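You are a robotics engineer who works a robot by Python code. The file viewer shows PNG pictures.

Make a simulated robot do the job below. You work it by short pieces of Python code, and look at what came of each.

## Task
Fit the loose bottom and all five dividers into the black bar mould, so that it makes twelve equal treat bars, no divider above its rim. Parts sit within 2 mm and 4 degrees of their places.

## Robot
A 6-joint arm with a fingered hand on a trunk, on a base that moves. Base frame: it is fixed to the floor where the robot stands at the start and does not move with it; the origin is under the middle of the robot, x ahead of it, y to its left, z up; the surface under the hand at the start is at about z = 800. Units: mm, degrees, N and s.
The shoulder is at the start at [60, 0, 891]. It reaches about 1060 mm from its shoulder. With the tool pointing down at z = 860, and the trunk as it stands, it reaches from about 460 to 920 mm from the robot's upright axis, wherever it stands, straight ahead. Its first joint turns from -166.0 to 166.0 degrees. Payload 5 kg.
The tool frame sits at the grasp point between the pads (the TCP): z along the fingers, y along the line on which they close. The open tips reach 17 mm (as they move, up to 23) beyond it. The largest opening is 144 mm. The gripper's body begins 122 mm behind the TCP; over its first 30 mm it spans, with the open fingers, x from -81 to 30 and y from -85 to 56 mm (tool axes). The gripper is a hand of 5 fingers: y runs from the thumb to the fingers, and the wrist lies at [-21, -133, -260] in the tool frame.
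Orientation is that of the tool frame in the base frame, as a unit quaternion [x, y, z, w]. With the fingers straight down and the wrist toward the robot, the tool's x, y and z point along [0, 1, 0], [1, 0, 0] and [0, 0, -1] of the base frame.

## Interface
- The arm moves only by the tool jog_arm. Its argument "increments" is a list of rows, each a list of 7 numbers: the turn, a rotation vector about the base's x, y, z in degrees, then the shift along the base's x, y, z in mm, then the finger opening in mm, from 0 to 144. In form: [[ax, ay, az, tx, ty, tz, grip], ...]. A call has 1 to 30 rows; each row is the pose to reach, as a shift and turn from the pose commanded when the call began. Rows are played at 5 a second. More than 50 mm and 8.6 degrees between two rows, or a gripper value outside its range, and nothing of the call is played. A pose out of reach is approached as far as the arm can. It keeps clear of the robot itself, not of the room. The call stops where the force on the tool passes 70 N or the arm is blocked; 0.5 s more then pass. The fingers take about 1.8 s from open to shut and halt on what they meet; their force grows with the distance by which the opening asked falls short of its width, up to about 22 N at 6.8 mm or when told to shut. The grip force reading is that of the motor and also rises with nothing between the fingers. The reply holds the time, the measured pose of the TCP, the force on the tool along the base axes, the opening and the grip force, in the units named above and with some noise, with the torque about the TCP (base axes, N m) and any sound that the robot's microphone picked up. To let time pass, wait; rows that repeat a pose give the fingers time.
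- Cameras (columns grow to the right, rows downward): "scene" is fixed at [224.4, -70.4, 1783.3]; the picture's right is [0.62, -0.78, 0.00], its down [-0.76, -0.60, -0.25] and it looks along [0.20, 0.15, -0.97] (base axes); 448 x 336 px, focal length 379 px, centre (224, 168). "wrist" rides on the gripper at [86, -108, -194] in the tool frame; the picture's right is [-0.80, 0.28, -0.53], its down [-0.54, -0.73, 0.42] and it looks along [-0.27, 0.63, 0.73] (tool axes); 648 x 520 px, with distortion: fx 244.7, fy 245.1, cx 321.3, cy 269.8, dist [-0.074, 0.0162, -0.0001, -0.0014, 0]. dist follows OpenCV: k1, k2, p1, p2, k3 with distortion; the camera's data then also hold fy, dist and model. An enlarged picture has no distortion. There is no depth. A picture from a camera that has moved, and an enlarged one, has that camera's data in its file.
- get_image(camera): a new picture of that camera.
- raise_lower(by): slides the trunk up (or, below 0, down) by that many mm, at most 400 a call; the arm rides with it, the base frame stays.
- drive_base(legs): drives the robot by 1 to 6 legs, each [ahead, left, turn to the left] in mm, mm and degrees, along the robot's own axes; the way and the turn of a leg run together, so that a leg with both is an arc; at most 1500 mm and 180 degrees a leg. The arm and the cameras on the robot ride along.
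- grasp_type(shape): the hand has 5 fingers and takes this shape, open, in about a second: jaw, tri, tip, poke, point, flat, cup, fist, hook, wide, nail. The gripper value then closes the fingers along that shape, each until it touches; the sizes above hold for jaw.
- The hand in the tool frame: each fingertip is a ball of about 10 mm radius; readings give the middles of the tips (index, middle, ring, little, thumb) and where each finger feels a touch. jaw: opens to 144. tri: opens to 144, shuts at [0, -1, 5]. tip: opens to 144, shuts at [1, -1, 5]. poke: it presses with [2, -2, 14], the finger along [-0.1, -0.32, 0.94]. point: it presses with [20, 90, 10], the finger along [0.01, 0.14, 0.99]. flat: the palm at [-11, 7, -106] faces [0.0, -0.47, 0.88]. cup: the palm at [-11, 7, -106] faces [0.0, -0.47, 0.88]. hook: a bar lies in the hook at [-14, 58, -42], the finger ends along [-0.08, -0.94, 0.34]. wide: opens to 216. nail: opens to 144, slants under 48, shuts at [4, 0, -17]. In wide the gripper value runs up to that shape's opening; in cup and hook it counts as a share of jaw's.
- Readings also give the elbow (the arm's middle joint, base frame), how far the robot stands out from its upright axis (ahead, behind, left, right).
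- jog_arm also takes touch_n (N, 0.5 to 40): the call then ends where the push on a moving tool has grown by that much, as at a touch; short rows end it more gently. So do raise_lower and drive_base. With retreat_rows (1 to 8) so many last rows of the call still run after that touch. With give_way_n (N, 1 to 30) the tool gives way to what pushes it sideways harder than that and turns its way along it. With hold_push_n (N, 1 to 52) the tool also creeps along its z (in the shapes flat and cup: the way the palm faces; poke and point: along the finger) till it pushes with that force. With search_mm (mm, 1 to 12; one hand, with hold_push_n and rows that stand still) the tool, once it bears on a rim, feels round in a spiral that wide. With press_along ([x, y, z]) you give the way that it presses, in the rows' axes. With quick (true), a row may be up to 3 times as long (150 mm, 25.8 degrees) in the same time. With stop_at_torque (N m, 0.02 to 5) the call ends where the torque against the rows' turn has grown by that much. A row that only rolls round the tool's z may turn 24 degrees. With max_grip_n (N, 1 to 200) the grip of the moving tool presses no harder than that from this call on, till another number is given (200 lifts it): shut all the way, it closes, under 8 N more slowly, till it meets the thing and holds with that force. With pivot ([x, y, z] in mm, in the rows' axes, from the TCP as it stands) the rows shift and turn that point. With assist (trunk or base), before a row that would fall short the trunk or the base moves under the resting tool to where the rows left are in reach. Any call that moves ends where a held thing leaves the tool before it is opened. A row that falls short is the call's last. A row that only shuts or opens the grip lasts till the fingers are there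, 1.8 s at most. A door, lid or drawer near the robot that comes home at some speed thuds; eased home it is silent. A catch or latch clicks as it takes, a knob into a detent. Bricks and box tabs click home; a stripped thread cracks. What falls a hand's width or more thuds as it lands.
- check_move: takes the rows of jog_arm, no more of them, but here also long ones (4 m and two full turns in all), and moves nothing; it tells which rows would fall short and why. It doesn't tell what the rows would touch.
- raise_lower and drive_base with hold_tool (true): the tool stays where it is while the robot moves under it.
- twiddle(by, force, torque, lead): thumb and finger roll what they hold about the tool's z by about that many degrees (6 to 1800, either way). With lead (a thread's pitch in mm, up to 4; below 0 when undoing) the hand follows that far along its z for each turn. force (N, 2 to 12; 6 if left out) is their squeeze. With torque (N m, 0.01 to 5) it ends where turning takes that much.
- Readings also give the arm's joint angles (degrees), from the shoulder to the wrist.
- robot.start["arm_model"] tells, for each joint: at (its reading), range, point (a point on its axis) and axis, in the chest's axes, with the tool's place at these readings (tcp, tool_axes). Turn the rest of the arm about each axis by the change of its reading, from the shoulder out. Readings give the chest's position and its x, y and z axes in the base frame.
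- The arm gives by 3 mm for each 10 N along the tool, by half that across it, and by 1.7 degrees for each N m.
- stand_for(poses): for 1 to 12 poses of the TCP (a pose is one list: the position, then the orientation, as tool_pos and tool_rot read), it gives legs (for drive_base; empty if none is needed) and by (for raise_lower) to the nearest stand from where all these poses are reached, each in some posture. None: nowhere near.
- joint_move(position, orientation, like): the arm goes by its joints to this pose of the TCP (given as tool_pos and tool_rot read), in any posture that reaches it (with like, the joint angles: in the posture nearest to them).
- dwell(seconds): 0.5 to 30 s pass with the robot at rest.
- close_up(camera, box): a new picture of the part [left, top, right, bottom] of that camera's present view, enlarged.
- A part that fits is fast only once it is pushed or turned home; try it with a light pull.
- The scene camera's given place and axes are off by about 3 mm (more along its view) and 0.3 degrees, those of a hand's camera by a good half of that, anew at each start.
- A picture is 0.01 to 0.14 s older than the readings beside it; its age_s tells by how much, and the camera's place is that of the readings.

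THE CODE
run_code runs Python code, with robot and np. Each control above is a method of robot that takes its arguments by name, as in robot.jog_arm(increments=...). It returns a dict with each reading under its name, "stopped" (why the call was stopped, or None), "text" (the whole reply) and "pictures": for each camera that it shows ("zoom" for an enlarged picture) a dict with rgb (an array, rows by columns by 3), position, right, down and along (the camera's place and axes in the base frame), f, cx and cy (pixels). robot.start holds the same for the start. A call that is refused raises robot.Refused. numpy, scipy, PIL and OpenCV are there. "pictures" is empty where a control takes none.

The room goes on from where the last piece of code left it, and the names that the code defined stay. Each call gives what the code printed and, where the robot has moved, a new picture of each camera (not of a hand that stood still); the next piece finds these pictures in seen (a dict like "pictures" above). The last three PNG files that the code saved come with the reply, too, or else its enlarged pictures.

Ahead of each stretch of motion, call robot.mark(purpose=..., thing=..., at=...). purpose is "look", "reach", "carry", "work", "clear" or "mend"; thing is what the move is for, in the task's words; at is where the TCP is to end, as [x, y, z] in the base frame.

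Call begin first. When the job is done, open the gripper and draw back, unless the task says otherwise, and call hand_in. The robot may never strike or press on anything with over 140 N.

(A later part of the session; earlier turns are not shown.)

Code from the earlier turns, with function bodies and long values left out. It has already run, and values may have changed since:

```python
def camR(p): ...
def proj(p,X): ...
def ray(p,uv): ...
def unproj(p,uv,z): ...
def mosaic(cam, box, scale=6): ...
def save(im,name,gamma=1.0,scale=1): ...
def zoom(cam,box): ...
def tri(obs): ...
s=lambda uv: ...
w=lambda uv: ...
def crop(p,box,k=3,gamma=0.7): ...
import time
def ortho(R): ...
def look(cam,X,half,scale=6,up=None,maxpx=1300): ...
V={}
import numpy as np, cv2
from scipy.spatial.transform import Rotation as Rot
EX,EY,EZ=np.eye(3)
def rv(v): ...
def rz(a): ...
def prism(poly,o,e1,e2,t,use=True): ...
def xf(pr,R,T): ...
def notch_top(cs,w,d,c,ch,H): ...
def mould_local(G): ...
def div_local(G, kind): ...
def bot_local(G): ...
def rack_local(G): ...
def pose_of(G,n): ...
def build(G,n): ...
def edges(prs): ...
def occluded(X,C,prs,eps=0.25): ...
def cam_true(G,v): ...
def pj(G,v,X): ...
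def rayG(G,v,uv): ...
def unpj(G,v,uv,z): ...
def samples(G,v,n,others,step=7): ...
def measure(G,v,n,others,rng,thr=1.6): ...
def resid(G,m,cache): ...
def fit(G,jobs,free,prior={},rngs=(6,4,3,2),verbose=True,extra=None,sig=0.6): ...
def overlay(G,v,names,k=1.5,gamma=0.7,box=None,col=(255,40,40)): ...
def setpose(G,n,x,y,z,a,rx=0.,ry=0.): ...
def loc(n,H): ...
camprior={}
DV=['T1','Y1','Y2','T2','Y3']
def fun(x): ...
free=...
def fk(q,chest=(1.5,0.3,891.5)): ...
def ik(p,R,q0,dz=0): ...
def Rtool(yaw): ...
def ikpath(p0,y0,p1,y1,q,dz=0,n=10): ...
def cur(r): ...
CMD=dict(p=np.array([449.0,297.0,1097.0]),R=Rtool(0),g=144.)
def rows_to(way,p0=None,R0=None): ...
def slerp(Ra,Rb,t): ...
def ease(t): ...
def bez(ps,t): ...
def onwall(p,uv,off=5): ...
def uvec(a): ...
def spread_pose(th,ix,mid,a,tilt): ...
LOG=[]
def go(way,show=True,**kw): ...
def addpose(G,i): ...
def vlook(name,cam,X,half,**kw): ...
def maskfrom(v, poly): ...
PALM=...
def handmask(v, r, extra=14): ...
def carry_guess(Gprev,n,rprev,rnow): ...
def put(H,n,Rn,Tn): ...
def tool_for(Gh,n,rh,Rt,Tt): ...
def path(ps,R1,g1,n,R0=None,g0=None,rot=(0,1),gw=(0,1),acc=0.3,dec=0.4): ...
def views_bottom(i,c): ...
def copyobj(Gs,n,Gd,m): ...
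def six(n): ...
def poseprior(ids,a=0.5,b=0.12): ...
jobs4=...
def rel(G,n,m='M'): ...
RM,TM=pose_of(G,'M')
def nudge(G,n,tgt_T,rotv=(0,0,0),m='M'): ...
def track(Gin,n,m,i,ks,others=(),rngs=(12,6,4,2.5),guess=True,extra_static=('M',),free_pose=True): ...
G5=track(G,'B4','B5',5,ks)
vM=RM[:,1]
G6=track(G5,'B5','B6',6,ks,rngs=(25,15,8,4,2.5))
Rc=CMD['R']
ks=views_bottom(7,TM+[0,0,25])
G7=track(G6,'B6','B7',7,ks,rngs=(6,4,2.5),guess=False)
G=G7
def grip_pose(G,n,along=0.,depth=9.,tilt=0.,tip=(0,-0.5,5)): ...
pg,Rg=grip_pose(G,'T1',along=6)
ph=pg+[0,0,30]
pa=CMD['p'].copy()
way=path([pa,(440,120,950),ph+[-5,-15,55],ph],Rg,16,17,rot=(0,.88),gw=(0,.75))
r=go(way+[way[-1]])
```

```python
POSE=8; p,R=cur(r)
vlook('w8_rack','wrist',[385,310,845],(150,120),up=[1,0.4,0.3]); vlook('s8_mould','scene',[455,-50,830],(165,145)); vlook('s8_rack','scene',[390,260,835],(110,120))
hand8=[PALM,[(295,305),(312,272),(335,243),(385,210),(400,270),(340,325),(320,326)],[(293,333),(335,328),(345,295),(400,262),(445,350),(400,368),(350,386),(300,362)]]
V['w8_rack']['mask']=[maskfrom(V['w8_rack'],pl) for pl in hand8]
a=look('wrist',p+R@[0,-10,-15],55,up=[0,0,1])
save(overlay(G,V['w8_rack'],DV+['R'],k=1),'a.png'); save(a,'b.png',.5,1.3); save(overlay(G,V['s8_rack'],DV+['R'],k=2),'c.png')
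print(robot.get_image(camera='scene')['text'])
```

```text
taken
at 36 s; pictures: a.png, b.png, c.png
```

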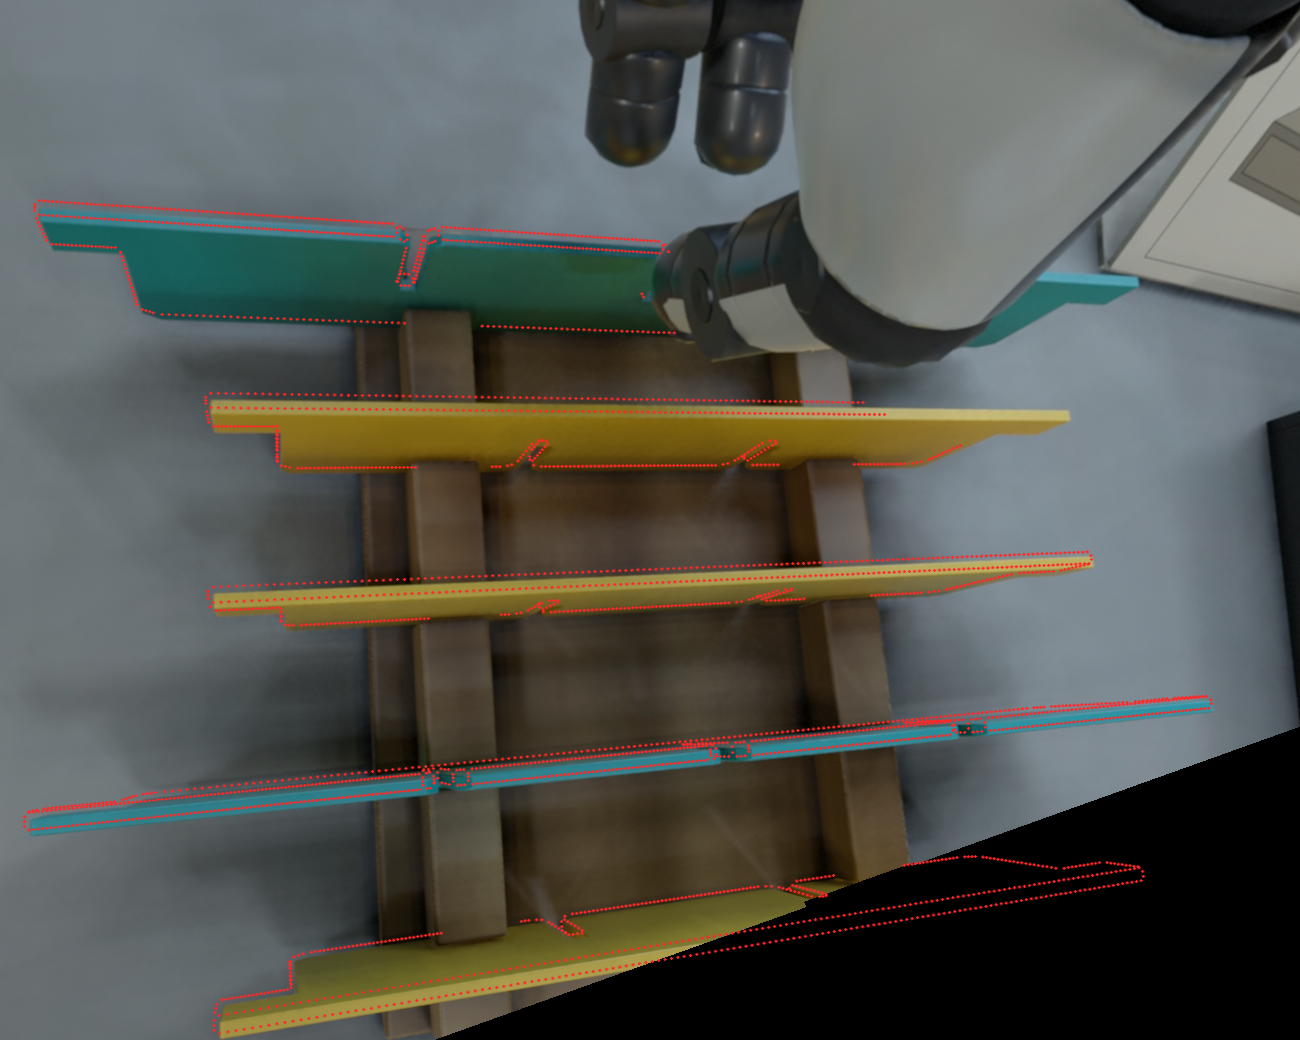

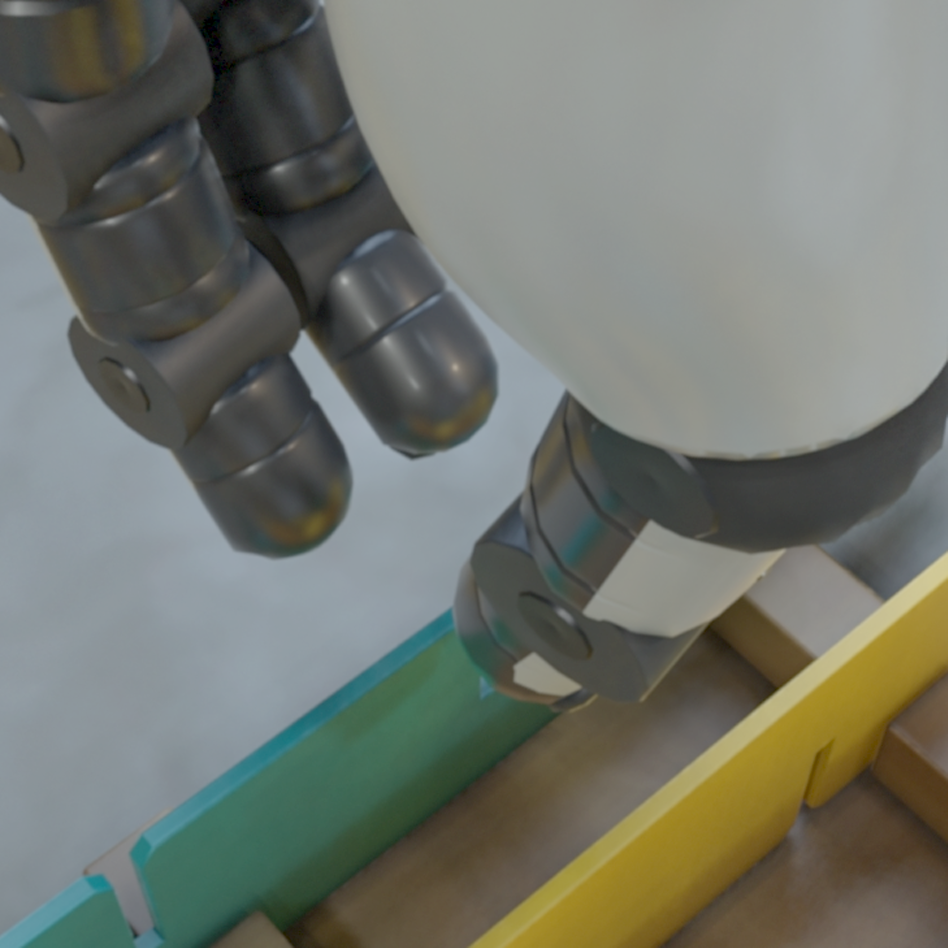

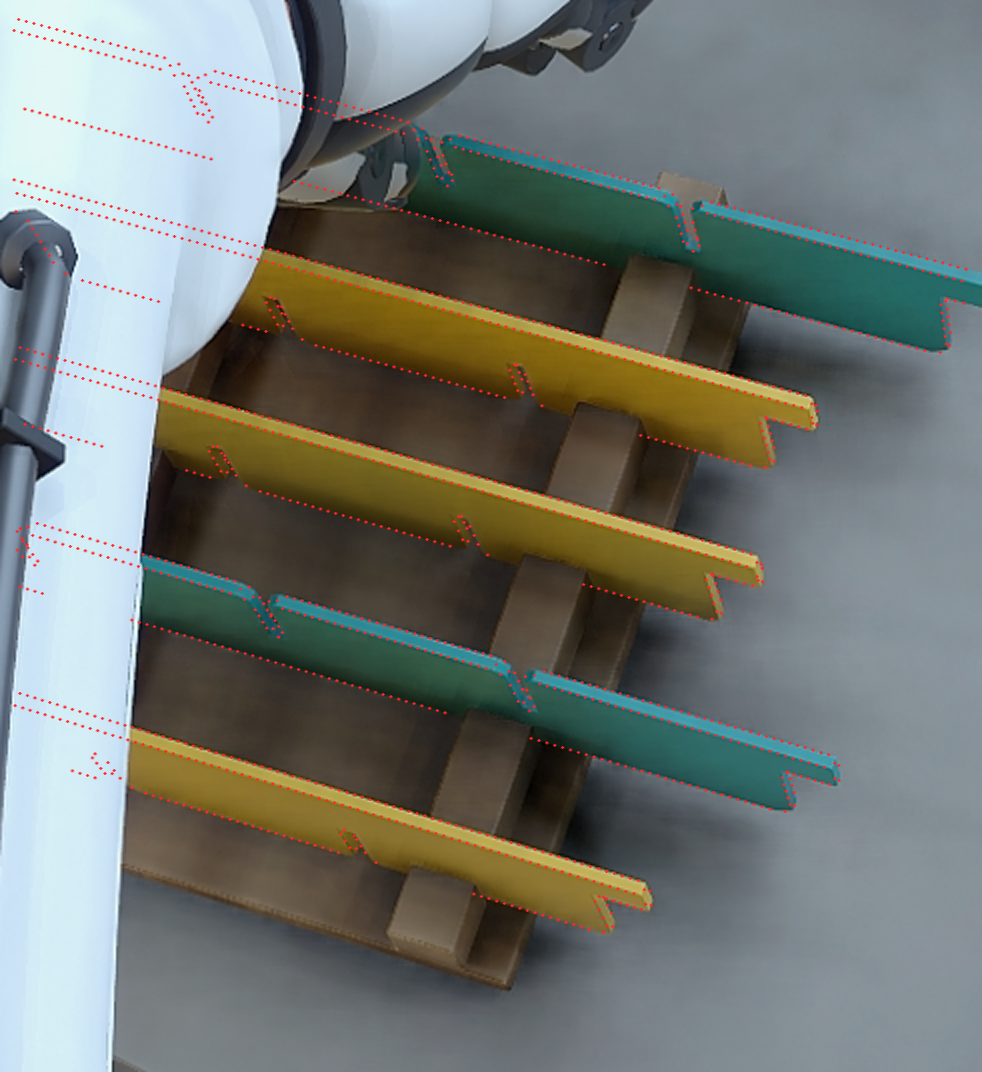

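```python
H=dict(G); addpose(H,8)
V['w8_rack']['mask']+=[[(420,1040),(1300,715),(1300,1040)]]
pp=poseprior([8],1.5,.4); H=fit(H,[(V['w8_rack'],DV,['R'])],list(pp),pp,rngs=(12,8,5,3),sig=2)
jobs8=jobs4+[(V[k],['B5','M'],[]) for k in ['w5_a','w5_b','s5']]+[(V[k],['B7','M'],[]) for k in ['w7_a','w7_b','s7','w6_a','w6_b','s8_mould']]+[(V['w8_rack'],DV,['R'])]
pr=dict(camprior); pr.update({n+'.rx':(0,1.) for n in DV}); pr.update(poseprior(range(9),.6,.15)); pr['zt']=(800,3)
free8=[f for f in free if f not in('tt','tu','dc','dch')]+list(poseprior(range(9)))+six('B2')+six('B3')+six('B4')+six('B5')+six('B7')
t0=time.time(); G8=fit(H,jobs8,free8,pr,rngs=(4,3,2.5),sig=2.5); print(time.time()-t0)
print(rel(G8,'B7'))
a['pose']=8
C,d=rayG(G8,a,np.array([(555,625),(640,700),(470,560),(560,710)])/1.3); Ct=R.T@(C-p); dt_=d@R
for x in (5,14,20): print(x,Ct+dt_*((x-Ct[0])/dt_[:,0])[:,None])
```

```text
w/T1 277/286 med 0.29 | w/Y1 291/299 med 0.19 | w/Y2 356/379 med 0.25 | w/T2 450/554 med 0.19 | w/Y3 198/200 med 0.22
p8.x=0.86(0.31), p8.y=1.27(0.38), p8.z=0.67(0.15), p8.rx=-0.01(0.09), p8.ry=0.03(0.07), p8.rz=-0.03(0.02)
s/M 1158/1410 med 0.32 | w/M 720/933 med 0.36 | s/T1 237/254 med 0.21 | s/Y1 193/203 med 0.15 | s/Y2 194/199 med 0.10 | s/T2 264/273 med 0.12 | s/Y3 197/202 med 0.14 | w/T1 366/377 med 0.22 | w/Y1 269/291 med 0.23 | w/Y2 176/176 med 0.37 | w/T2 311/324 med 0.25 | w/Y3 278/286 med 0.14 | s/B 149/172 med 0.22 | w/B 396/436 med 0.36 | w/B 297/369 med 0.33 | w/B 254/277 med 0.31 | w/T1 190/216 med 0.33 | w/Y1 154/174 med 0.31 | w/Y2 99/121 med 0.33 | w/T2 72/95 med 0.44 | w/Y3 36/36 med 0.29 | w/M 230/272 med 0.43 | w/B2 241/307 med 0.19 | w/B2 272/289 med 0.20 | s/B2 158/178 med 0.19 | w/B3 243/333 med 0.24 | w/B3 221/250 med 0.11 | s/B3 177/202 med 0.51 | w/B4 239/330 med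 0.19 | w/M 135/139 med 0.37 | w/B4 226/257 med 0.15 | w/M 262/263 med 0.36 | s/B4 160/163 med 0.79 | s/M 419/421 med 0.20 | w/B5 239/329 med 0.22 | w/M 277/335 med 0.69 | w/B5 233/268 med 0.26 | w/M 440/496 med 0.54 | s/B5 158/161 med 0.39 | s/M 389/391 med 0.13 | w/B7 227/308 med 0.53 | w/M 477/789 med 0.34 | w/B7 234/278 med 0.33 | w/M 799/988 med 0.48 | s/B7 80/88 med 0.21 | s/M 567/582 med 0.19 | w/B7 216/311 med 0.96 | w/M 519/799 med 0.42 | w/B7 220/251 med 1.09 | w/M 642/1010 med 0.47 | s/B7 224/250 med 0.25 | s/M 922/947 med 0.25 | w/T1 277/286 med 0.25 | w/Y1 291/299 med 0.18 | w/Y2 356/379 med 0.19 | w/T2 444/554 med 0.21 | w/Y3 198/200 med 0.20
sc.x=-3.70(0.98), wc.x=0.23(0.81), sc.y=4.22(1.00), wc.y=0.10(0.72), sc.z=0.10(1.55), wc.z=0.70(1.30), sc.rx=0.10(0.05), wc.rx=0.23(0.05), sc.ry=0.10(0.05), wc.ry=0.16(0.06), sc.rz=-0.25(0.07), wc.rz=0.29(0.07), zt=800.74(1.57), mL=250.22(0.18), mW=190.09(0.15), mt=4.84(0.04), mH=55.64(0.31), pu=60.06(0.07), pv=60.05(0.14), nw=4.19(0.10), nd=14.65(0.23), lw=14.04(0.15), lt=3.48(0.40), TL=264.76(0.44), TB=238.69(0.35), YL=205.01(0.30), YB=178.88(0.34), dH=49.39(0.24), de=13.00(0.19), sw=3.82(0.15), Yd=25.30(0.52), Td=25.45(0.39), dt=2.93(0.06), bL=238.16(0.16), bW=178.14(0.18), tw=27.01(0.25), tH=77.47(0.31), M.x=454.18(0.52), M.y=-49.89(0.50), M.a=-74.55(0.07), B.x=587.78(0.56), B.y=404.39(0.56), B.a=-75.02(0.09), T1.x=446.38(0.49), T1.y=324.85(0.47), T1.z=57.64(0.30), T1.a=-68.64(0.08), T1.rx=0.11(0.19), Y1.x=410.96(0.49), Y1.y=310.96(0.47), Y1.z=57.59(0.33), Y1.a=-68.60(0.09), Y1.rx=0.10(0.19), Y2.x=375.48(0.49), Y2.y=297.10(0.47), Y2.z=57.51(0.38), Y2.a=-68.61(0.09), Y2.rx=0.17(0.20), T2.x=340.00(0.47), T2.y=283.19(0.46), T2.z=57.56(0.38), T2.a=-68.62(0.08), T2.rx=0.13(0.18), Y3.x=304.60(0.48), Y3.y=269.27(0.47), Y3.z=57.63(0.43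), Y3.a=-68.64(0.09), Y3.rx=0.14(0.17), p0.x=0.14(0.47), p0.y=-0.06(0.45), p0.z=0.03(0.35), p0.rx=0.00(0.07), p0.ry=0.18(0.07), p0.rz=-0.02(0.06), p1.x=-0.00(0.47), p1.y=-0.04(0.38), p1.z=0.31(0.38), p1.rx=0.25(0.06), p1.ry=0.04(0.08), p1.rz=0.07(0.06), p2.x=0.23(0.50), p2.y=0.00(0.47), p2.z=0.11(0.55), p2.rx=0.05(0.13), p2.ry=-0.05(0.12), p2.rz=0.05(0.13), p3.x=-0.16(0.52), p3.y=0.14(0.45), p3.z=-0.02(0.54), p3.rx=0.08(0.12), p3.ry=0.03(0.12), p3.rz=-0.01(0.13), p4.x=0.10(0.46), p4.y=0.11(0.46), p4.z=-0.37(0.39), p4.rx=0.18(0.10), p4.ry=0.01(0.10), p4.rz=0.03(0.07), p5.x=0.39(0.46), p5.y=-0.13(0.44), p5.z=-0.67(0.40), p5.rx=0.09(0.10), p5.ry=0.04(0.10), p5.rz=0.06(0.06), p6.x=0.18(0.39), p6.y=-0.67(0.34), p6.z=-0.25(0.31), p6.rx=0.09(0.07), p6.ry=0.08(0.08), p6.rz=-0.00(0.06), p7.x=0.34(0.42), p7.y=-0.46(0.37), p7.z=-0.74(0.32), p7.rx=0.23(0.07), p7.ry=0.03(0.08), p7.rz=0.08(0.06), p8.x=0.80(0.50), p8.y=1.19(0.50), p8.z=0.66(0.34), p8.rx=-0.02(0.10), p8.ry=0.07(0.10), p8.rz=-0.02(0.06), B2.x=585.04(0.65), B2.y=405.89(0.71), B2.z=4.20(0.76), B2.a=-74.05(0.15), B2.rx=0.96(0.21), B2.ry=0.74(0.15), B3.x=566.64(0.67), B3.y=403.45(0.72), B3.z=91.83(0.74), B3.a=-74.42(0.15), B3.rx=4.06(0.20), B3.ry=1.03(0.14), B4.x=457.12(0.52), B4.y=-48.38(0.49), B4.z=68.77(0.51), B4.a=-74.68(0.10), B4.rx=3.43(0.22), B4.ry=0.17(0.14), B5.x=454.23(0.52), B5.y=-49.99(0.50), B5.z=63.14(0.51), B5.a=-74.60(0.10), B5.rx=3.29(0.23), B5.ry=0.17(0.14), B7.x=453.50(0.54), B7.y=-51.00(0.50), B7.z=4.54(0.43), B7.a=-74.61(0.10), B7.rx=0.15(0.20), B7.ry=-0.05(0.10)
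42.03514337539673
(array([ 0.89, -0.96,  4.54]), array([ 0.15, -0.05, -0.06]))
5 [[  5.   -27.09 -10.51]
 [  5.   -40.84 -11.89]
 [  5.   -12.31  -6.85]
 [  5.   -28.64   7.09]]
14 [[ 14.   -36.27 -31.57]
 [ 14.   -48.45 -32.8 ]
 [ 14.   -23.18 -28.34]
 [ 14.   -37.64 -15.99]]
20 [[ 20.   -42.39 -45.62]
 [ 20.   -53.52 -46.74]
 [ 20.   -30.43 -42.66]
 [ 20.   -43.65 -31.37]]
at 36 s; pictures: none, as the robot has not moved
```

```python
G=G8
def true_tool(G,r,i):
    p,R=np.array(r['tool_pos']),Rot.from_quat(r['tool_rot']).as_matrix(); C=p+R@[86,-108,-194]
    dR=rv([G['p%d.r%s'%(i,k)] for k in 'xyz']); dC=np.array([G['p%d.%s'%(i,k)] for k in 'xyz'])
    return C+dC+dR@(p-C),dR@R
ptrue,Rtrue=true_tool(G,r,8); err=ptrue-CMD['p']; print('err',err)
pg,Rg=grip_pose(G,'T1',along=6,depth=8.5,tilt=4,tip=(0,-1.0,5)); print(pg,Rg)
tgt=pg-0.7*err
way=path([CMD['p'],tgt+[0,0,20],tgt],Rg,11,5,rot=(0,.6),gw=(0,.4))
r=go(way+[(tgt,Rg,11)],touch_n=5)
```

```text
err [ 1.8   1.85 -1.26]
[444.79 330.68 854.94] [[-0.36  0.93  0.06]
 [ 0.93  0.36  0.03]
 [ 0.    0.07 -1.  ]]
clock: 37.9
tool_pos: [444.9, 331.1, 868.3]
tool_rot: [0.564, 0.825, 0.025, 0.019]
ft_force: [0.5, 0.0, 0.0]
torque: [-0.01, -0.03, -0.01]
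finger_gap: 10.8
gripper_force: 0.1
shape: tri
fingertips: [[12.3, 15.3, 6.5], [-13.0, 16.2, 5.6], [-35.1, -9.6, -78.6], [-51.9, -11.8, -87.3], [-0.3, -21.4, 4.5]]
joint angles: [-45.3, -11.6, 0.0, 124.7, -39.2, 37.7, 34.6]
elbow: [35.4, -21.2, 1246.5]
joints allow a turn about the tool's z of: [200.0, -10.0]
trunk travel left (down, up): [-300.0, 290.0]
robot x, y, heading: [1.9, 2.3, 0.4]
stands out: [518.0, 319.0, 380.0, 319.0]
chest position: [0.1, -0.0, 889.0]
chest axes: [[1.0, 0.0, -0.0002], [0.0, 1.0, -0.001], [0.0002, 0.001, 1.0]]
stopped in row 4: the force on the tool changed by as much as was asked; the commanded pose now lies on the row's line, as far along as the tool got
stopped: stopped in row 4: the force on the tool changed by as much as was asked; the commanded pose now lies on the row's line, as far along as the tool got | pos err [ 1.37  1.72 12.48] rot err [-0.32  0.31 -0.08]
at 38 s; pictures: scene, wrist
```

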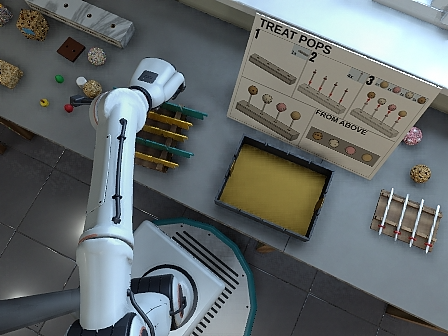

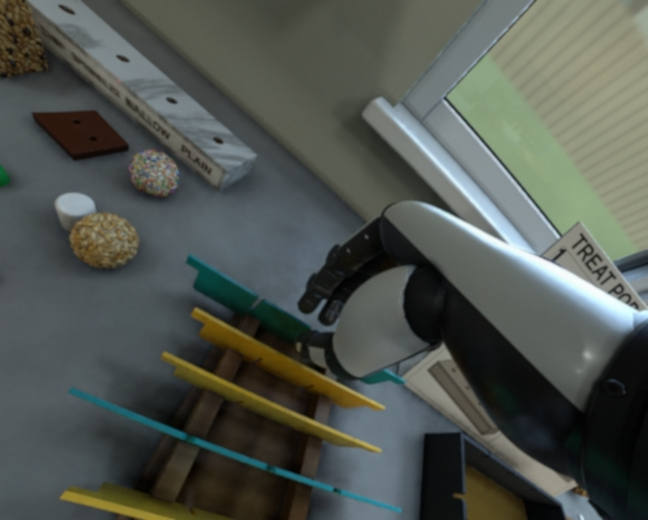

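```python
POSE=9; p,R=cur(r)
vlook('w9_rack','wrist',[385,310,845],(150,110),up=[1,0.4,0.3]); V['w9_rack']['mask']=[maskfrom(V['w9_rack'],pl) for pl in hand8]
a=look('wrist',p+R@[0,-10,-5],45,up=[0,0,1]); a['pose']=9; b=look('scene',p+R@[0,-15,0],50)
H=dict(G); addpose(H,9); pp=poseprior([9],1.5,.4); H=fit(H,[(V['w9_rack'],['Y2','T2','Y3'],['R','T1','Y1'])],list(pp),pp,rngs=(12,8,5,3),sig=2)
H=fit(H,[(V['w9_rack'],['T1','Y1'],['R','Y2','T2','Y3'])],['T1.x','T1.y','T1.rx','Y1.x','Y1.y','Y1.rx'],{},rngs=(12,8,5,3),sig=2)
pt_,Rt_=true_tool(H,r,9); print(pt_,'T1 top centre in tool frame',Rt_.T@(pose_of(H,'T1')[1]-pt_))
im=overlay(H,a,['T1','Y1'],k=1.5,gamma=.5)
for f in r['fingertips']:
    q=pj(H,a,pt_+Rt_@np.array(f))[0]; D=np.linalg.norm(pt_+Rt_@np.array(f)-a['position'])
    cv2.circle(im,(int(q[0]*1.5),int(q[1]*1.5)),int(1.5*10*a['f']/D),(0,255,0),1)
save(im,'a.png'); save(b,'b.png',.6,4); save(overlay(H,V['w9_rack'],DV+['R'],k=1),'c.png')
```

```text
w/Y2 372/387 med 0.17 | w/T2 209/560 med 0.30 | w/Y3 80/340 med 0.23
p9.x=0.92(0.38), p9.y=-0.90(0.52), p9.z=0.31(0.32), p9.rx=-0.01(0.13), p9.ry=0.03(0.10), p9.rz=0.00(0.03)
w/T1 273/294 med 0.28 | w/Y1 279/294 med 0.22
T1.x=446.81(0.08), T1.y=325.07(0.09), T1.rx=0.24(0.26), Y1.x=410.92(0.11), Y1.y=311.04(0.10), Y1.rx=0.08(0.19)
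[445.72 330.18 868.54] T1 top centre in tool frame [-5.13 -1.46 10.1 ]
at 38 s; pictures: a.png, b.png, c.png
```

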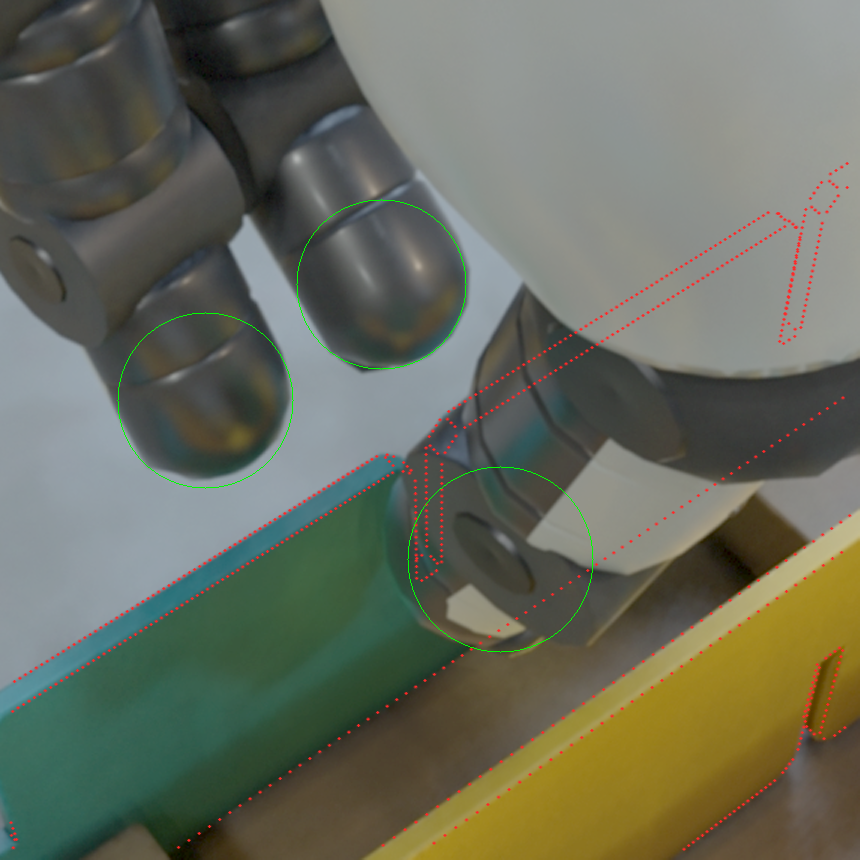

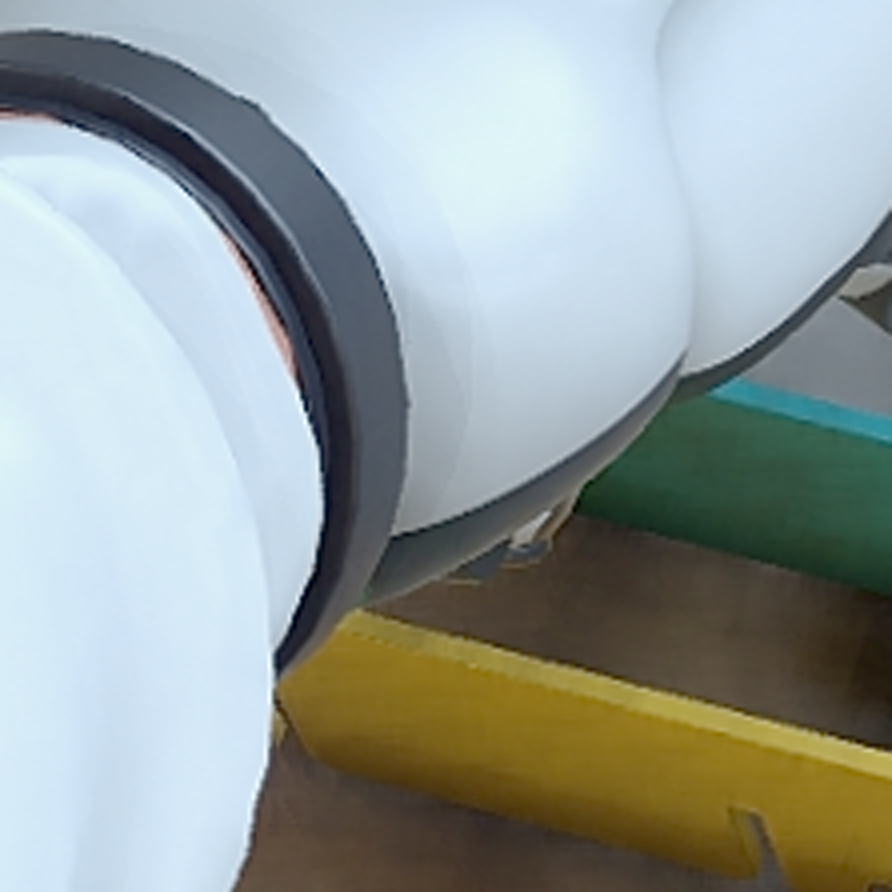

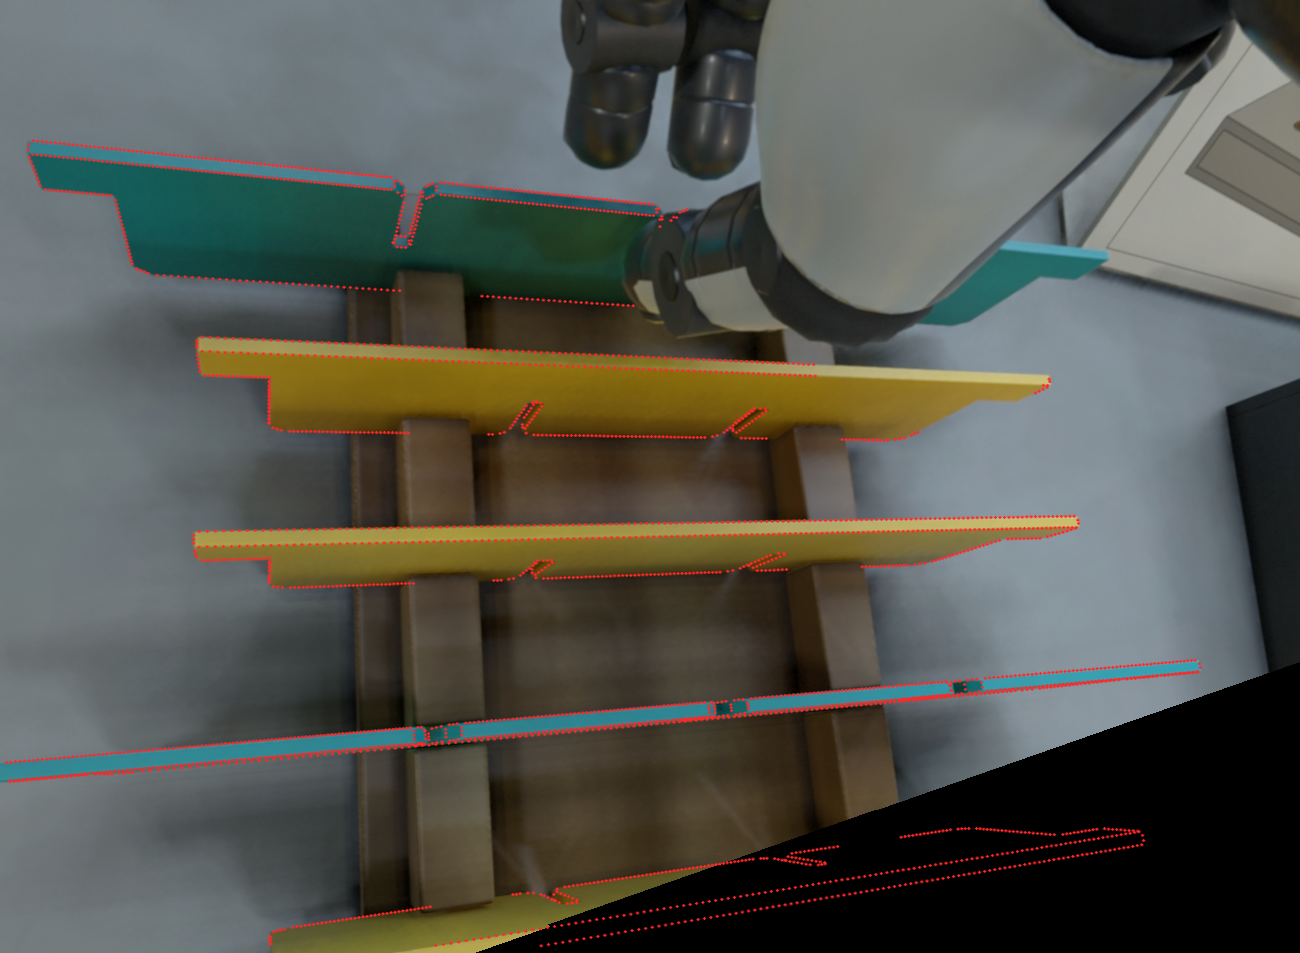

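```python
t=robot.check_move(increments=[[0,0,0,0,0,0,11]]); print(t['text'])
k=[k for k in t if 'fingertips' in k]; print(k)
ft=np.array(t[k[0]]) if k else None
if ft is not None: print((ft-p)@R)
w8=LOG[-2]['pictures']['wrist']['rgb']; w9=LOG[-1]['pictures']['wrist']['rgb']; wn=robot.get_image(camera='wrist')['pictures']['wrist']['rgb']
save(np.hstack([x[250:390,280:400] for x in (w8,w9,wn)]),'a.png',.5,4)
```

```text
every row is in reach
fingertips at the last pose, as now bent (base frame): [[456.0, 348.0, 864.0], [465.0, 324.0, 864.0], [443.0, 292.0, 947.0], [447.0, 275.0, 956.0], [428.0, 324.0, 864.0]]
['fingertips at the last pose, as now bent (base frame)']
[[ 11.73  16.18   5.29]
 [-13.9   15.85   5.35]
 [-35.99 -11.   -79.43]
 [-53.31 -12.88 -88.51]
 [ -0.47 -18.56   3.14]]
Traceback (most recent call last):
  File "code33", line 6, in <module>
    w8=LOG[-2]['pictures']['wrist']['rgb']; w9=LOG[-1]['pictures']['wrist']['rgb']; wn=robot.get_image(camera='wrist')['pictures']['wrist']['rgb']
       ~~~~~~~~~~~~~~~~~~~^^^^^^^^^
KeyError: 'wrist'
at 38 s; pictures: scene, wrist
```

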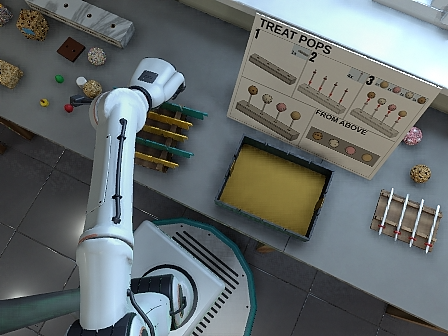

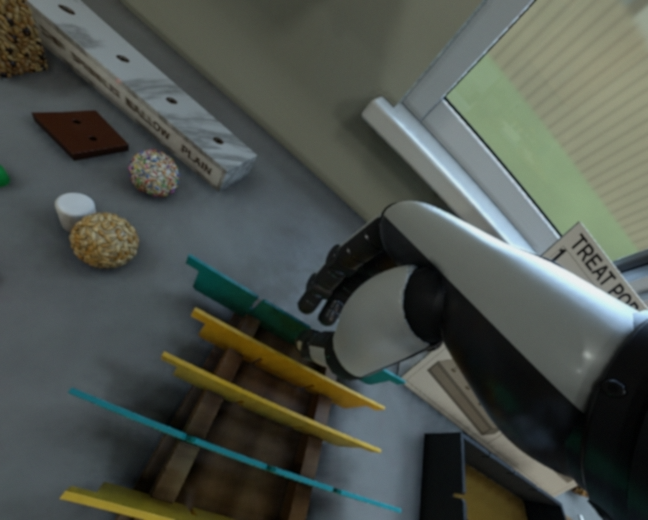

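```python
G=H; pa=CMD['p'].copy(); Rc=CMD['R']; vR=uvec(G['T1.a']+90)
way=[(pa-vR*dv+[0,0,-dz],Rc,11) for dv,dz in [(0.8,3),(1,7.5),(1,11.5),(1,13.3)]]
r=go(way,touch_n=8)
```

```text
clock: 39.9
tool_pos: [445.0, 330.9, 855.8]
tool_rot: [0.564, 0.825, 0.028, 0.018]
ft_force: [0.5, 0.1, -0.4]
torque: [0.02, 0.01, 0.01]
finger_gap: 10.9
gripper_force: 0.0
shape: tri
fingertips: [[12.3, 15.3, 6.5], [-13.0, 16.2, 5.6], [-35.1, -9.6, -78.6], [-51.9, -11.8, -87.3], [0.4, -17.3, 4.3]]
joint angles: [-45.3, -11.3, 0.0, 126.3, -40.7, 35.2, 37.6]
elbow: [36.1, -23.3, 1244.3]
joints allow a turn about the tool's z of: [200.0, -10.0]
trunk travel left (down, up): [-300.0, 290.0]
robot x, y, heading: [1.9, 2.3, 0.4]
stands out: [518.0, 319.0, 378.0, 319.0]
chest position: [0.1, -0.0, 889.1]
chest axes: [[1.0, 0.0, -0.0002], [0.0, 1.0, -0.001], [0.0002, 0.001, 1.0]]
stopped: None | pos err [1.03 0.16 0.8 ] rot err [ 0.35 -0.1   0.01]
at 40 s; pictures: scene, wrist
```

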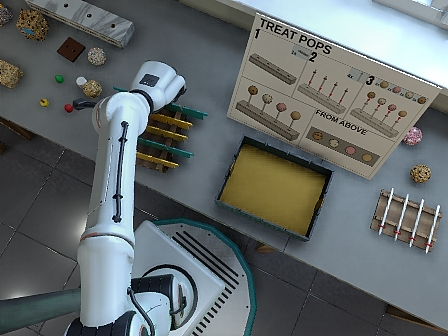

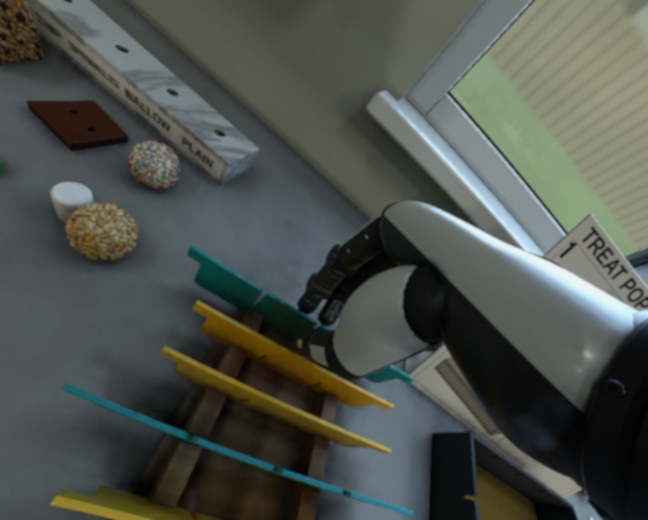

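```python
r=go([(CMD['p'],CMD['R'],0)]*2)
POSE=10; p,R=cur(r)
vlook('w10_rack','wrist',[385,310,845],(150,100),up=[1,0.4,0.3]); V['w10_rack']['mask']=[maskfrom(V['w10_rack'],pl) for pl in hand8]
vlook('s10','scene',[460,270,835],(90,70))
H=dict(G); addpose(H,10); pp=poseprior([10],1.5,.4); H=fit(H,[(V['w10_rack'],['Y2','T2','Y1'],['R','T1'])],list(pp),pp,rngs=(12,8,5,3),sig=2)
copyobj(H,'T1',H,'T1_10')
H=fit(H,[(V['w10_rack'],['T1_10'],['R','Y1']),(V['s10'],['T1_10'],['R','Y1'])],six('T1_10'),{},rngs=(12,8,5,3),sig=2)
def in_tool(H,n,r,i):
    pt_,Rt_=true_tool(H,r,i); Rn,Tn=pose_of(H,n); return Rt_.T@(Tn-pt_),Rt_.T@Rn
o,Rr=in_tool(H,'T1_10',r,10); print(o,Rr)
save(overlay(H,V['w10_rack'],['T1_10','Y1','Y2','T2','R'],k=1),'a.png'); save(overlay(H,V['s10'],['T1_10','Y1','Y2','R'],k=2.5),'b.png')
```

```text
clock: 41.0
tool_pos: [444.7, 330.9, 855.4]
tool_rot: [0.565, 0.824, 0.028, 0.019]
ft_force: [0.4, 0.1, 0.2]
mean force: [0.17, 0.04, 0.12]
torque: [-0.01, -0.06, -0.07]
finger_gap: 0.0
gripper_force: 21.7
shape: tri
fingertips: [[12.7, 8.1, 6.3], [-12.9, 8.5, 5.0], [-35.3, -9.2, -82.9], [-51.6, -10.1, -92.0], [0.2, -10.2, 4.1]]
touch: [[13.8, 1.1, 4.8], [-12.1, 0.7, 3.3], -, -, [0.1, -1.9, 4.5]]
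joint angles: [-45.3, -11.3, 0.0, 126.4, -40.8, 35.3, 37.8]
elbow: [36.1, -23.3, 1244.3]
joints allow a turn about the tool's z of: [200.0, -10.0]
trunk travel left (down, up): [-300.0, 290.0]
robot x, y, heading: [1.9, 2.3, 0.4]
stands out: [513.0, 319.0, 379.0, 319.0]
chest position: [0.2, -0.0, 889.0]
chest axes: [[1.0, 0.0, -0.0003], [0.0, 1.0, -0.001], [0.0003, 0.001, 1.0]]
stopped: None | pos err [0.73 0.16 0.4 ] rot err [ 0.29 -0.19 -0.15]
w/Y2 376/388 med 0.16 | w/T2 418/564 med 0.20 | w/Y1 230/243 med 0.26
p10.x=0.64(0.30), p10.y=-0.73(0.40), p10.z=-1.27(0.26), p10.rx=0.05(0.10), p10.ry=0.00(0.09), p10.rz=0.00(0.03)
w/T1_10 272/305 med 0.29 | s/T1_10 140/186 med 0.30
T1_10.x=447.54(0.22), T1_10.y=325.39(0.15), T1_10.z=58.06(0.45), T1_10.a=-68.15(0.12), T1_10.rx=-1.31(0.26), T1_10.ry=-0.13(0.23)
[-5.39  0.61 -4.68] [[-1.    0.01  0.  ]
 [ 0.01  1.    0.09]
 [-0.    0.09 -1.  ]]
at 41 s; pictures: scene, wrist, a.png, b.png
```

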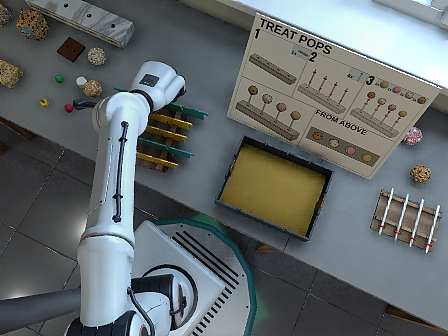

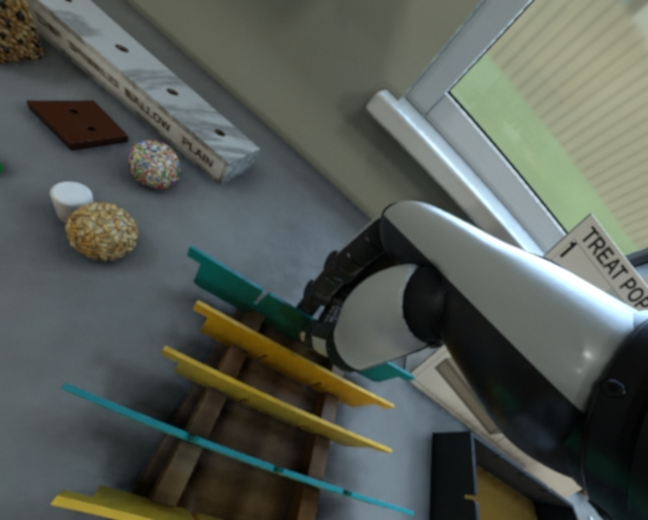

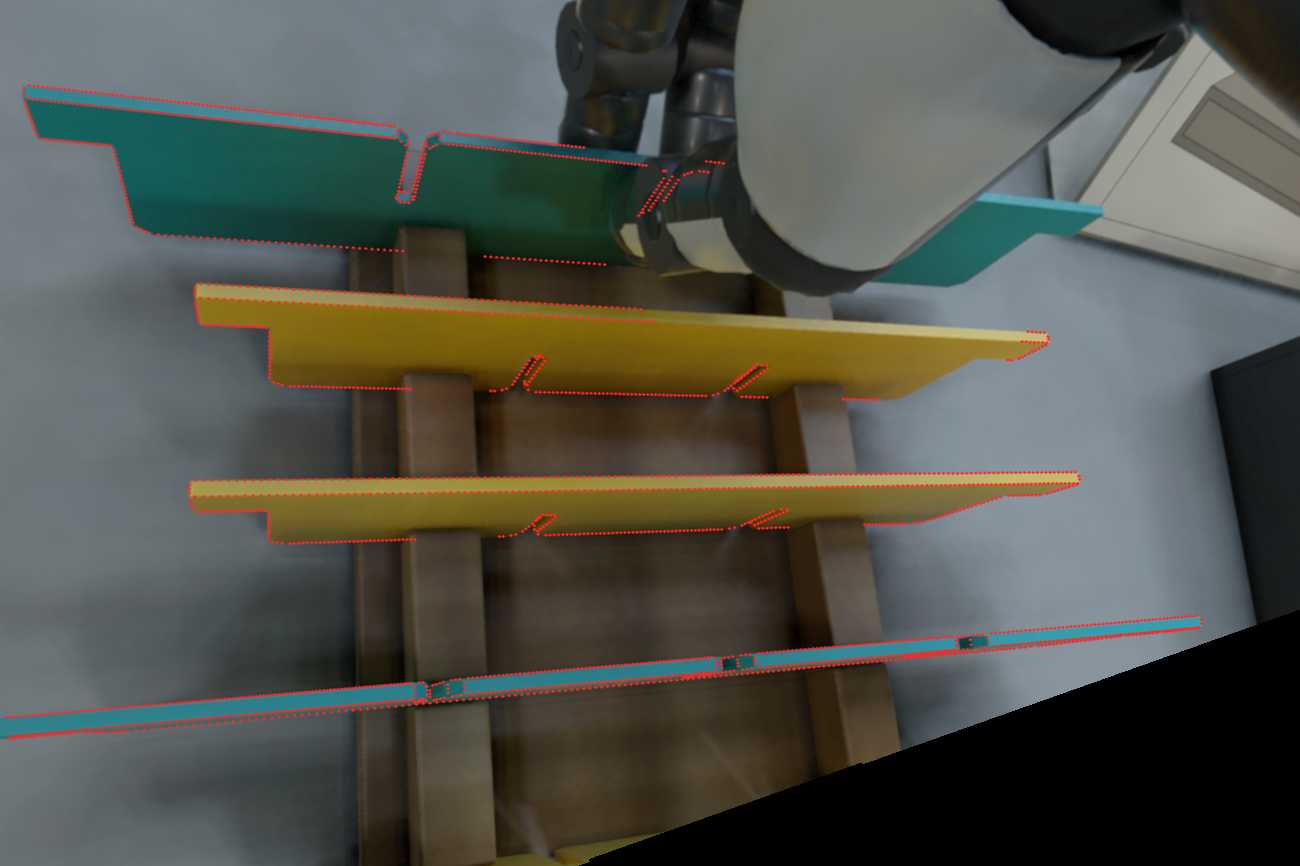

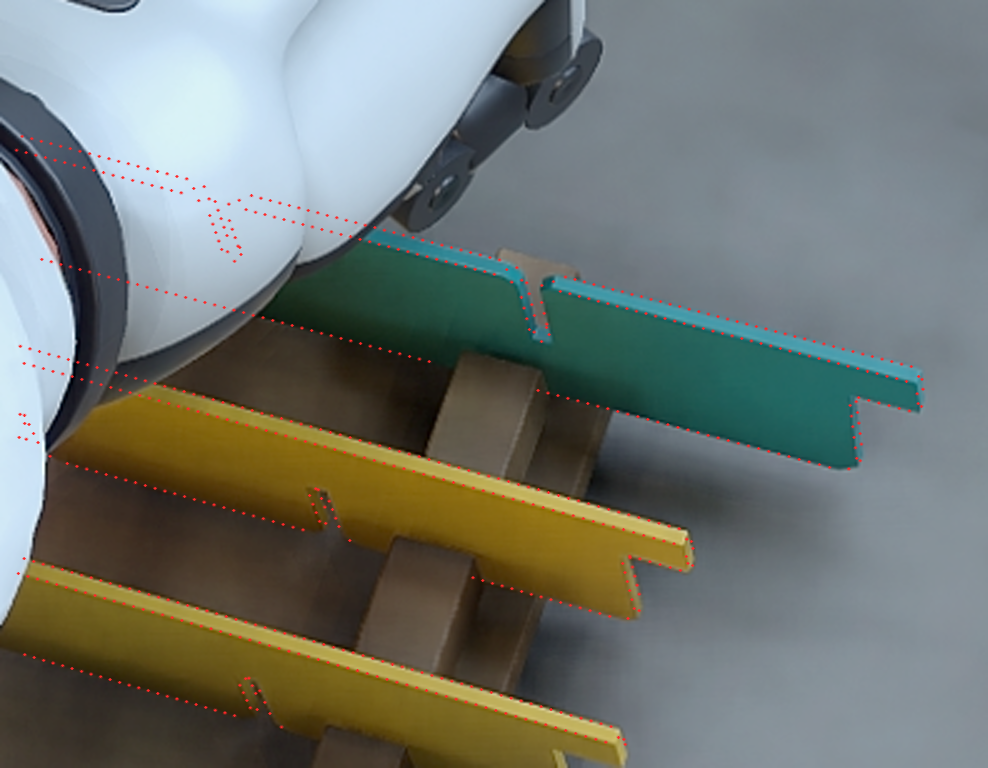

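```python
G=H; RM,TM=pose_of(G,'M'); uM,vM=RM[:,0],RM[:,1]
INH=(o,Rr)
def tool_at(INH,Rt,Tt): 
    R=Rt@INH[1].T; return Tt-R@INH[0],R
pt,Rt=tool_at(INH,RM,TM+vM*30+[0,0,111]); print(pt)
robot.mark(purpose='carry',thing='first teal divider',at=[float(x) for x in pt-[0,0,56]])
pa=CMD['p'].copy(); Ra=rz(-0.3)@CMD['R']
way=[(pa+[0,0,dz],Ra,0) for dz in (3,10,21,36)]
p2=pa+[0,0,36]
way+=path([p2,p2+[0,0,75],pa+[5,-60,105],pt+[-10,120,55],pt+[0,0,45],pt],Rt,0,16,R0=Ra,g0=0,acc=0.12,dec=.4,rot=(.1,.8))
pv=pa
for p_,R_,g in way: print(np.round(p_),round(np.linalg.norm(p_-pv)),'bottom edge over table',round(p_[2]-45-G['zt'])); pv=p_
print(robot.check_move(increments=rows_to(way))['text'][:200])
```

```text
[481.55 -36.7  907.04]
[444. 331. 858.] 3 bottom edge over table 12
[444. 331. 865.] 7 bottom edge over table 19
[444. 331. 876.] 11 bottom edge over table 30
[444. 331. 891.] 15 bottom edge over table 45
[444. 330. 904.] 13 bottom edge over table 58
[445. 317. 931.] 30 bottom edge over table 85
[448. 289. 946.] 32 bottom edge over table 100
[451. 258. 952.] 32 bottom edge over table 106
[455. 226. 955.] 32 bottom edge over table 109
[458. 194. 956.] 32 bottom edge over table 111
[462. 162. 956.] 32 bottom edge over table 111
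[465. 130. 955.] 32 bottom edge over table 110
[468.  98. 954.] 32 bottom edge over table 108
[472.  66. 951.] 32 bottom edge over table 105
[475.  35. 946.] 31 bottom edge over table 100
[478.   7. 940.] 29 bottom edge over table 94
[480. -16. 932.] 24 bottom edge over table 86
[481. -31. 921.] 18 bottom edge over table 75
[482. -36. 911.] 11 bottom edge over table 65
[482. -37. 907.] 4 bottom edge over table 61
would fall short: row 11, 12, 13, 14, 15, 16, 17, 18, 19, 20 (row 11: the arm would meet the robot's body; short by 24.0 mm and 1.0 degrees; another posture of the arm reaches the last pose; with assi
at 41 s; pictures: scene, wrist
```

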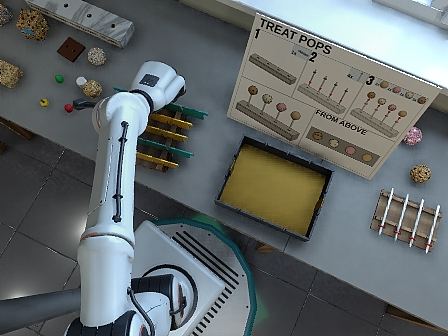

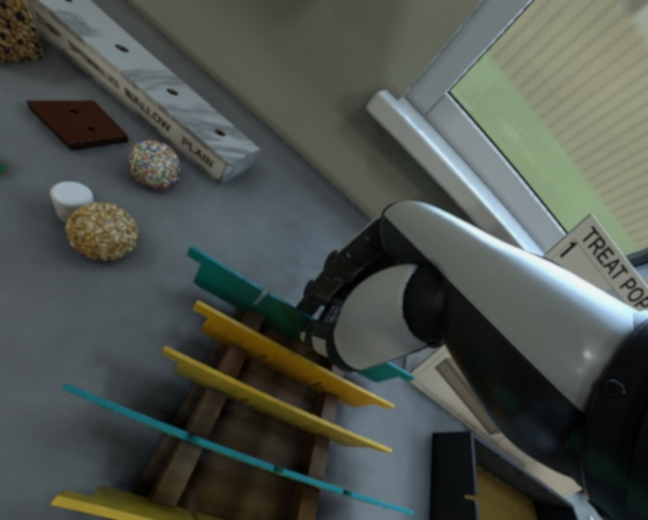

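```python
print(robot.check_move(increments=rows_to(way))['text'])
q=np.array(r['joint angles'])
for p_,R_,g in way[8:]:
    q,e=ik(p_,R_,q); print(np.round(p_),np.round(q),np.round(fk(q)[2][3]))
def pq(p,R): return [float(x) for x in np.r_[p,Rot.from_matrix(R).as_quat()]]
keys={}
for nm,dv in (('Tfar',30),('Tnear',-30)):
    for z in (55,140): keys[nm+str(z)]=tool_at(INH,RM,TM+vM*dv+[0,0,z])
for n in ['T2','Y3']: keys[n]=grip_pose(G,n,tilt=4); keys[n+'up']=(keys[n][0]+[0,0,80],keys[n][1])
for du in (-60,60): keys['Y%d'%du]=tool_at(INH,rz(-90)@RM,TM+uM*du+[0,0,55]); keys['Yup%d'%du]=tool_at(INH,rz(-90)@RM,TM+uM*du+[0,0,120])
print(robot.stand_for(poses=[pq(*v) for v in keys.values()])['text'])
for k,(p_,R_) in keys.items():
    print(k,np.round(p_),robot.check_move(increments=rows_to([(CMD['p']+[0,0,60],CMD['R'],0),(p_,R_,0)]))['text'].split('fingertips')[0])
```

```text
would fall short: row 11, 12, 13, 14, 15, 16, 17, 18, 19, 20 (row 11: the arm would meet the robot's body; short by 24.0 mm and 1.0 degrees; another posture of the arm reaches the last pose; with assist the robot looks for a place from which the rows are in reach)
fingertips at the last pose, as now bent (base frame): [[487.0, -23.0, 903.0], [494.0, -48.0, 903.0], [473.0, -77.0, 989.0], [476.0, -93.0, 998.0], [472.0, -40.0, 903.0]]
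[455. 226. 955.] [-31. -24.   0. 123. -25.  48.   6.] [ -32.  -58. 1230.]
[458. 194. 956.] [-26. -27.   0. 125. -20.  48.  -2.] [ -49.  -55. 1226.]
[462. 162. 956.] [-20. -28.   0. 126. -15.  48.  -9.] [ -64.  -46. 1222.]
[465. 130. 955.] [-14. -30.   0. 127.  -9.  48. -18.] [ -75.  -34. 1219.]
[468.  98. 954.] [ -7. -30.   0. 128.  -3.  48. -27.] [ -82.  -19. 1217.]
[472.  66. 951.] [ -1. -30.   0. 128.   2.  49. -36.] [ -83.   -2. 1217.]
[475.  35. 946.] [  6. -30.   0. 129.   8.  50. -45.] [ -79.   13. 1219.]
[478.   7. 940.] [ 11. -28.   0. 129.  12.  51. -53.] [ -70.   25. 1221.]
[480. -16. 932.] [ 16. -27.   0. 129.  16.  51. -59.] [ -60.   33. 1225.]
[481. -31. 921.] [ 18. -26.   0. 130.  19.  51. -64.] [ -51.   37. 1227.]
[482. -36. 911.] [ 19. -25.   0. 130.  20.  50. -66.] [ -47.   37. 1229.]
[482. -37. 907.] [ 19. -25.   0. 131.  21.  50. -66.] [ -46.   37. 1229.]
legs: [[-75.0, 0.0, 0.0]]
by: 0.0
Tfar55 [482. -37. 851.] would fall short: row 2 (row 2: the arm would meet the robot's body; short by 198.0 mm and 3.0 degrees; another posture of the arm reaches the last pose; with assist the robot looks for a place from which the rows are in reach)

Tfar140 [482. -37. 936.] would fall short: row 2 (row 2: the arm would meet the robot's body; short by 218.0 mm and 4.0 degrees; another posture of the arm reaches the last pose; with assist the robot looks for a place from which the rows are in reach)

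Tnear55 [424. -53. 851.] would fall short: row 2 (row 2: the arm would meet the robot's body; short by 265.0 mm and 4.0 degrees; no clear posture reaches the last pose from here; it does with the base 0.0 mm ahead and 100.0 to the left; it does with the tool turned by [-4.0, 15.0, 0.0] degrees about the base axes; with assist the robot looks for a place from which the rows are in reach)

Tnear140 [424. -53. 936.] would fall short: row 2 (row 2: the arm would meet the robot's body; short by 268.0 mm and 4.0 degrees; the last pose is in reach with the trunk moved by 100.0 mm; with assist the robot looks for a place from which the rows are in reach)

T2 [340. 283. 854.] every row is in reach

T2up [340. 283. 934.] every row is in reach

Y3 [305. 269. 854.] every row is in reach

Y3up [305. 269. 934.] every row is in reach

Y-60 [443.   9. 851.] every row is in reach

Yup-60 [443.   9. 916.] every row is in reach

Y60 [ 475. -106.  851.] every row is in reach

Yup60 [ 475. -106.  916.] every row is in reach
at 41 s; pictures: scene, wrist
```

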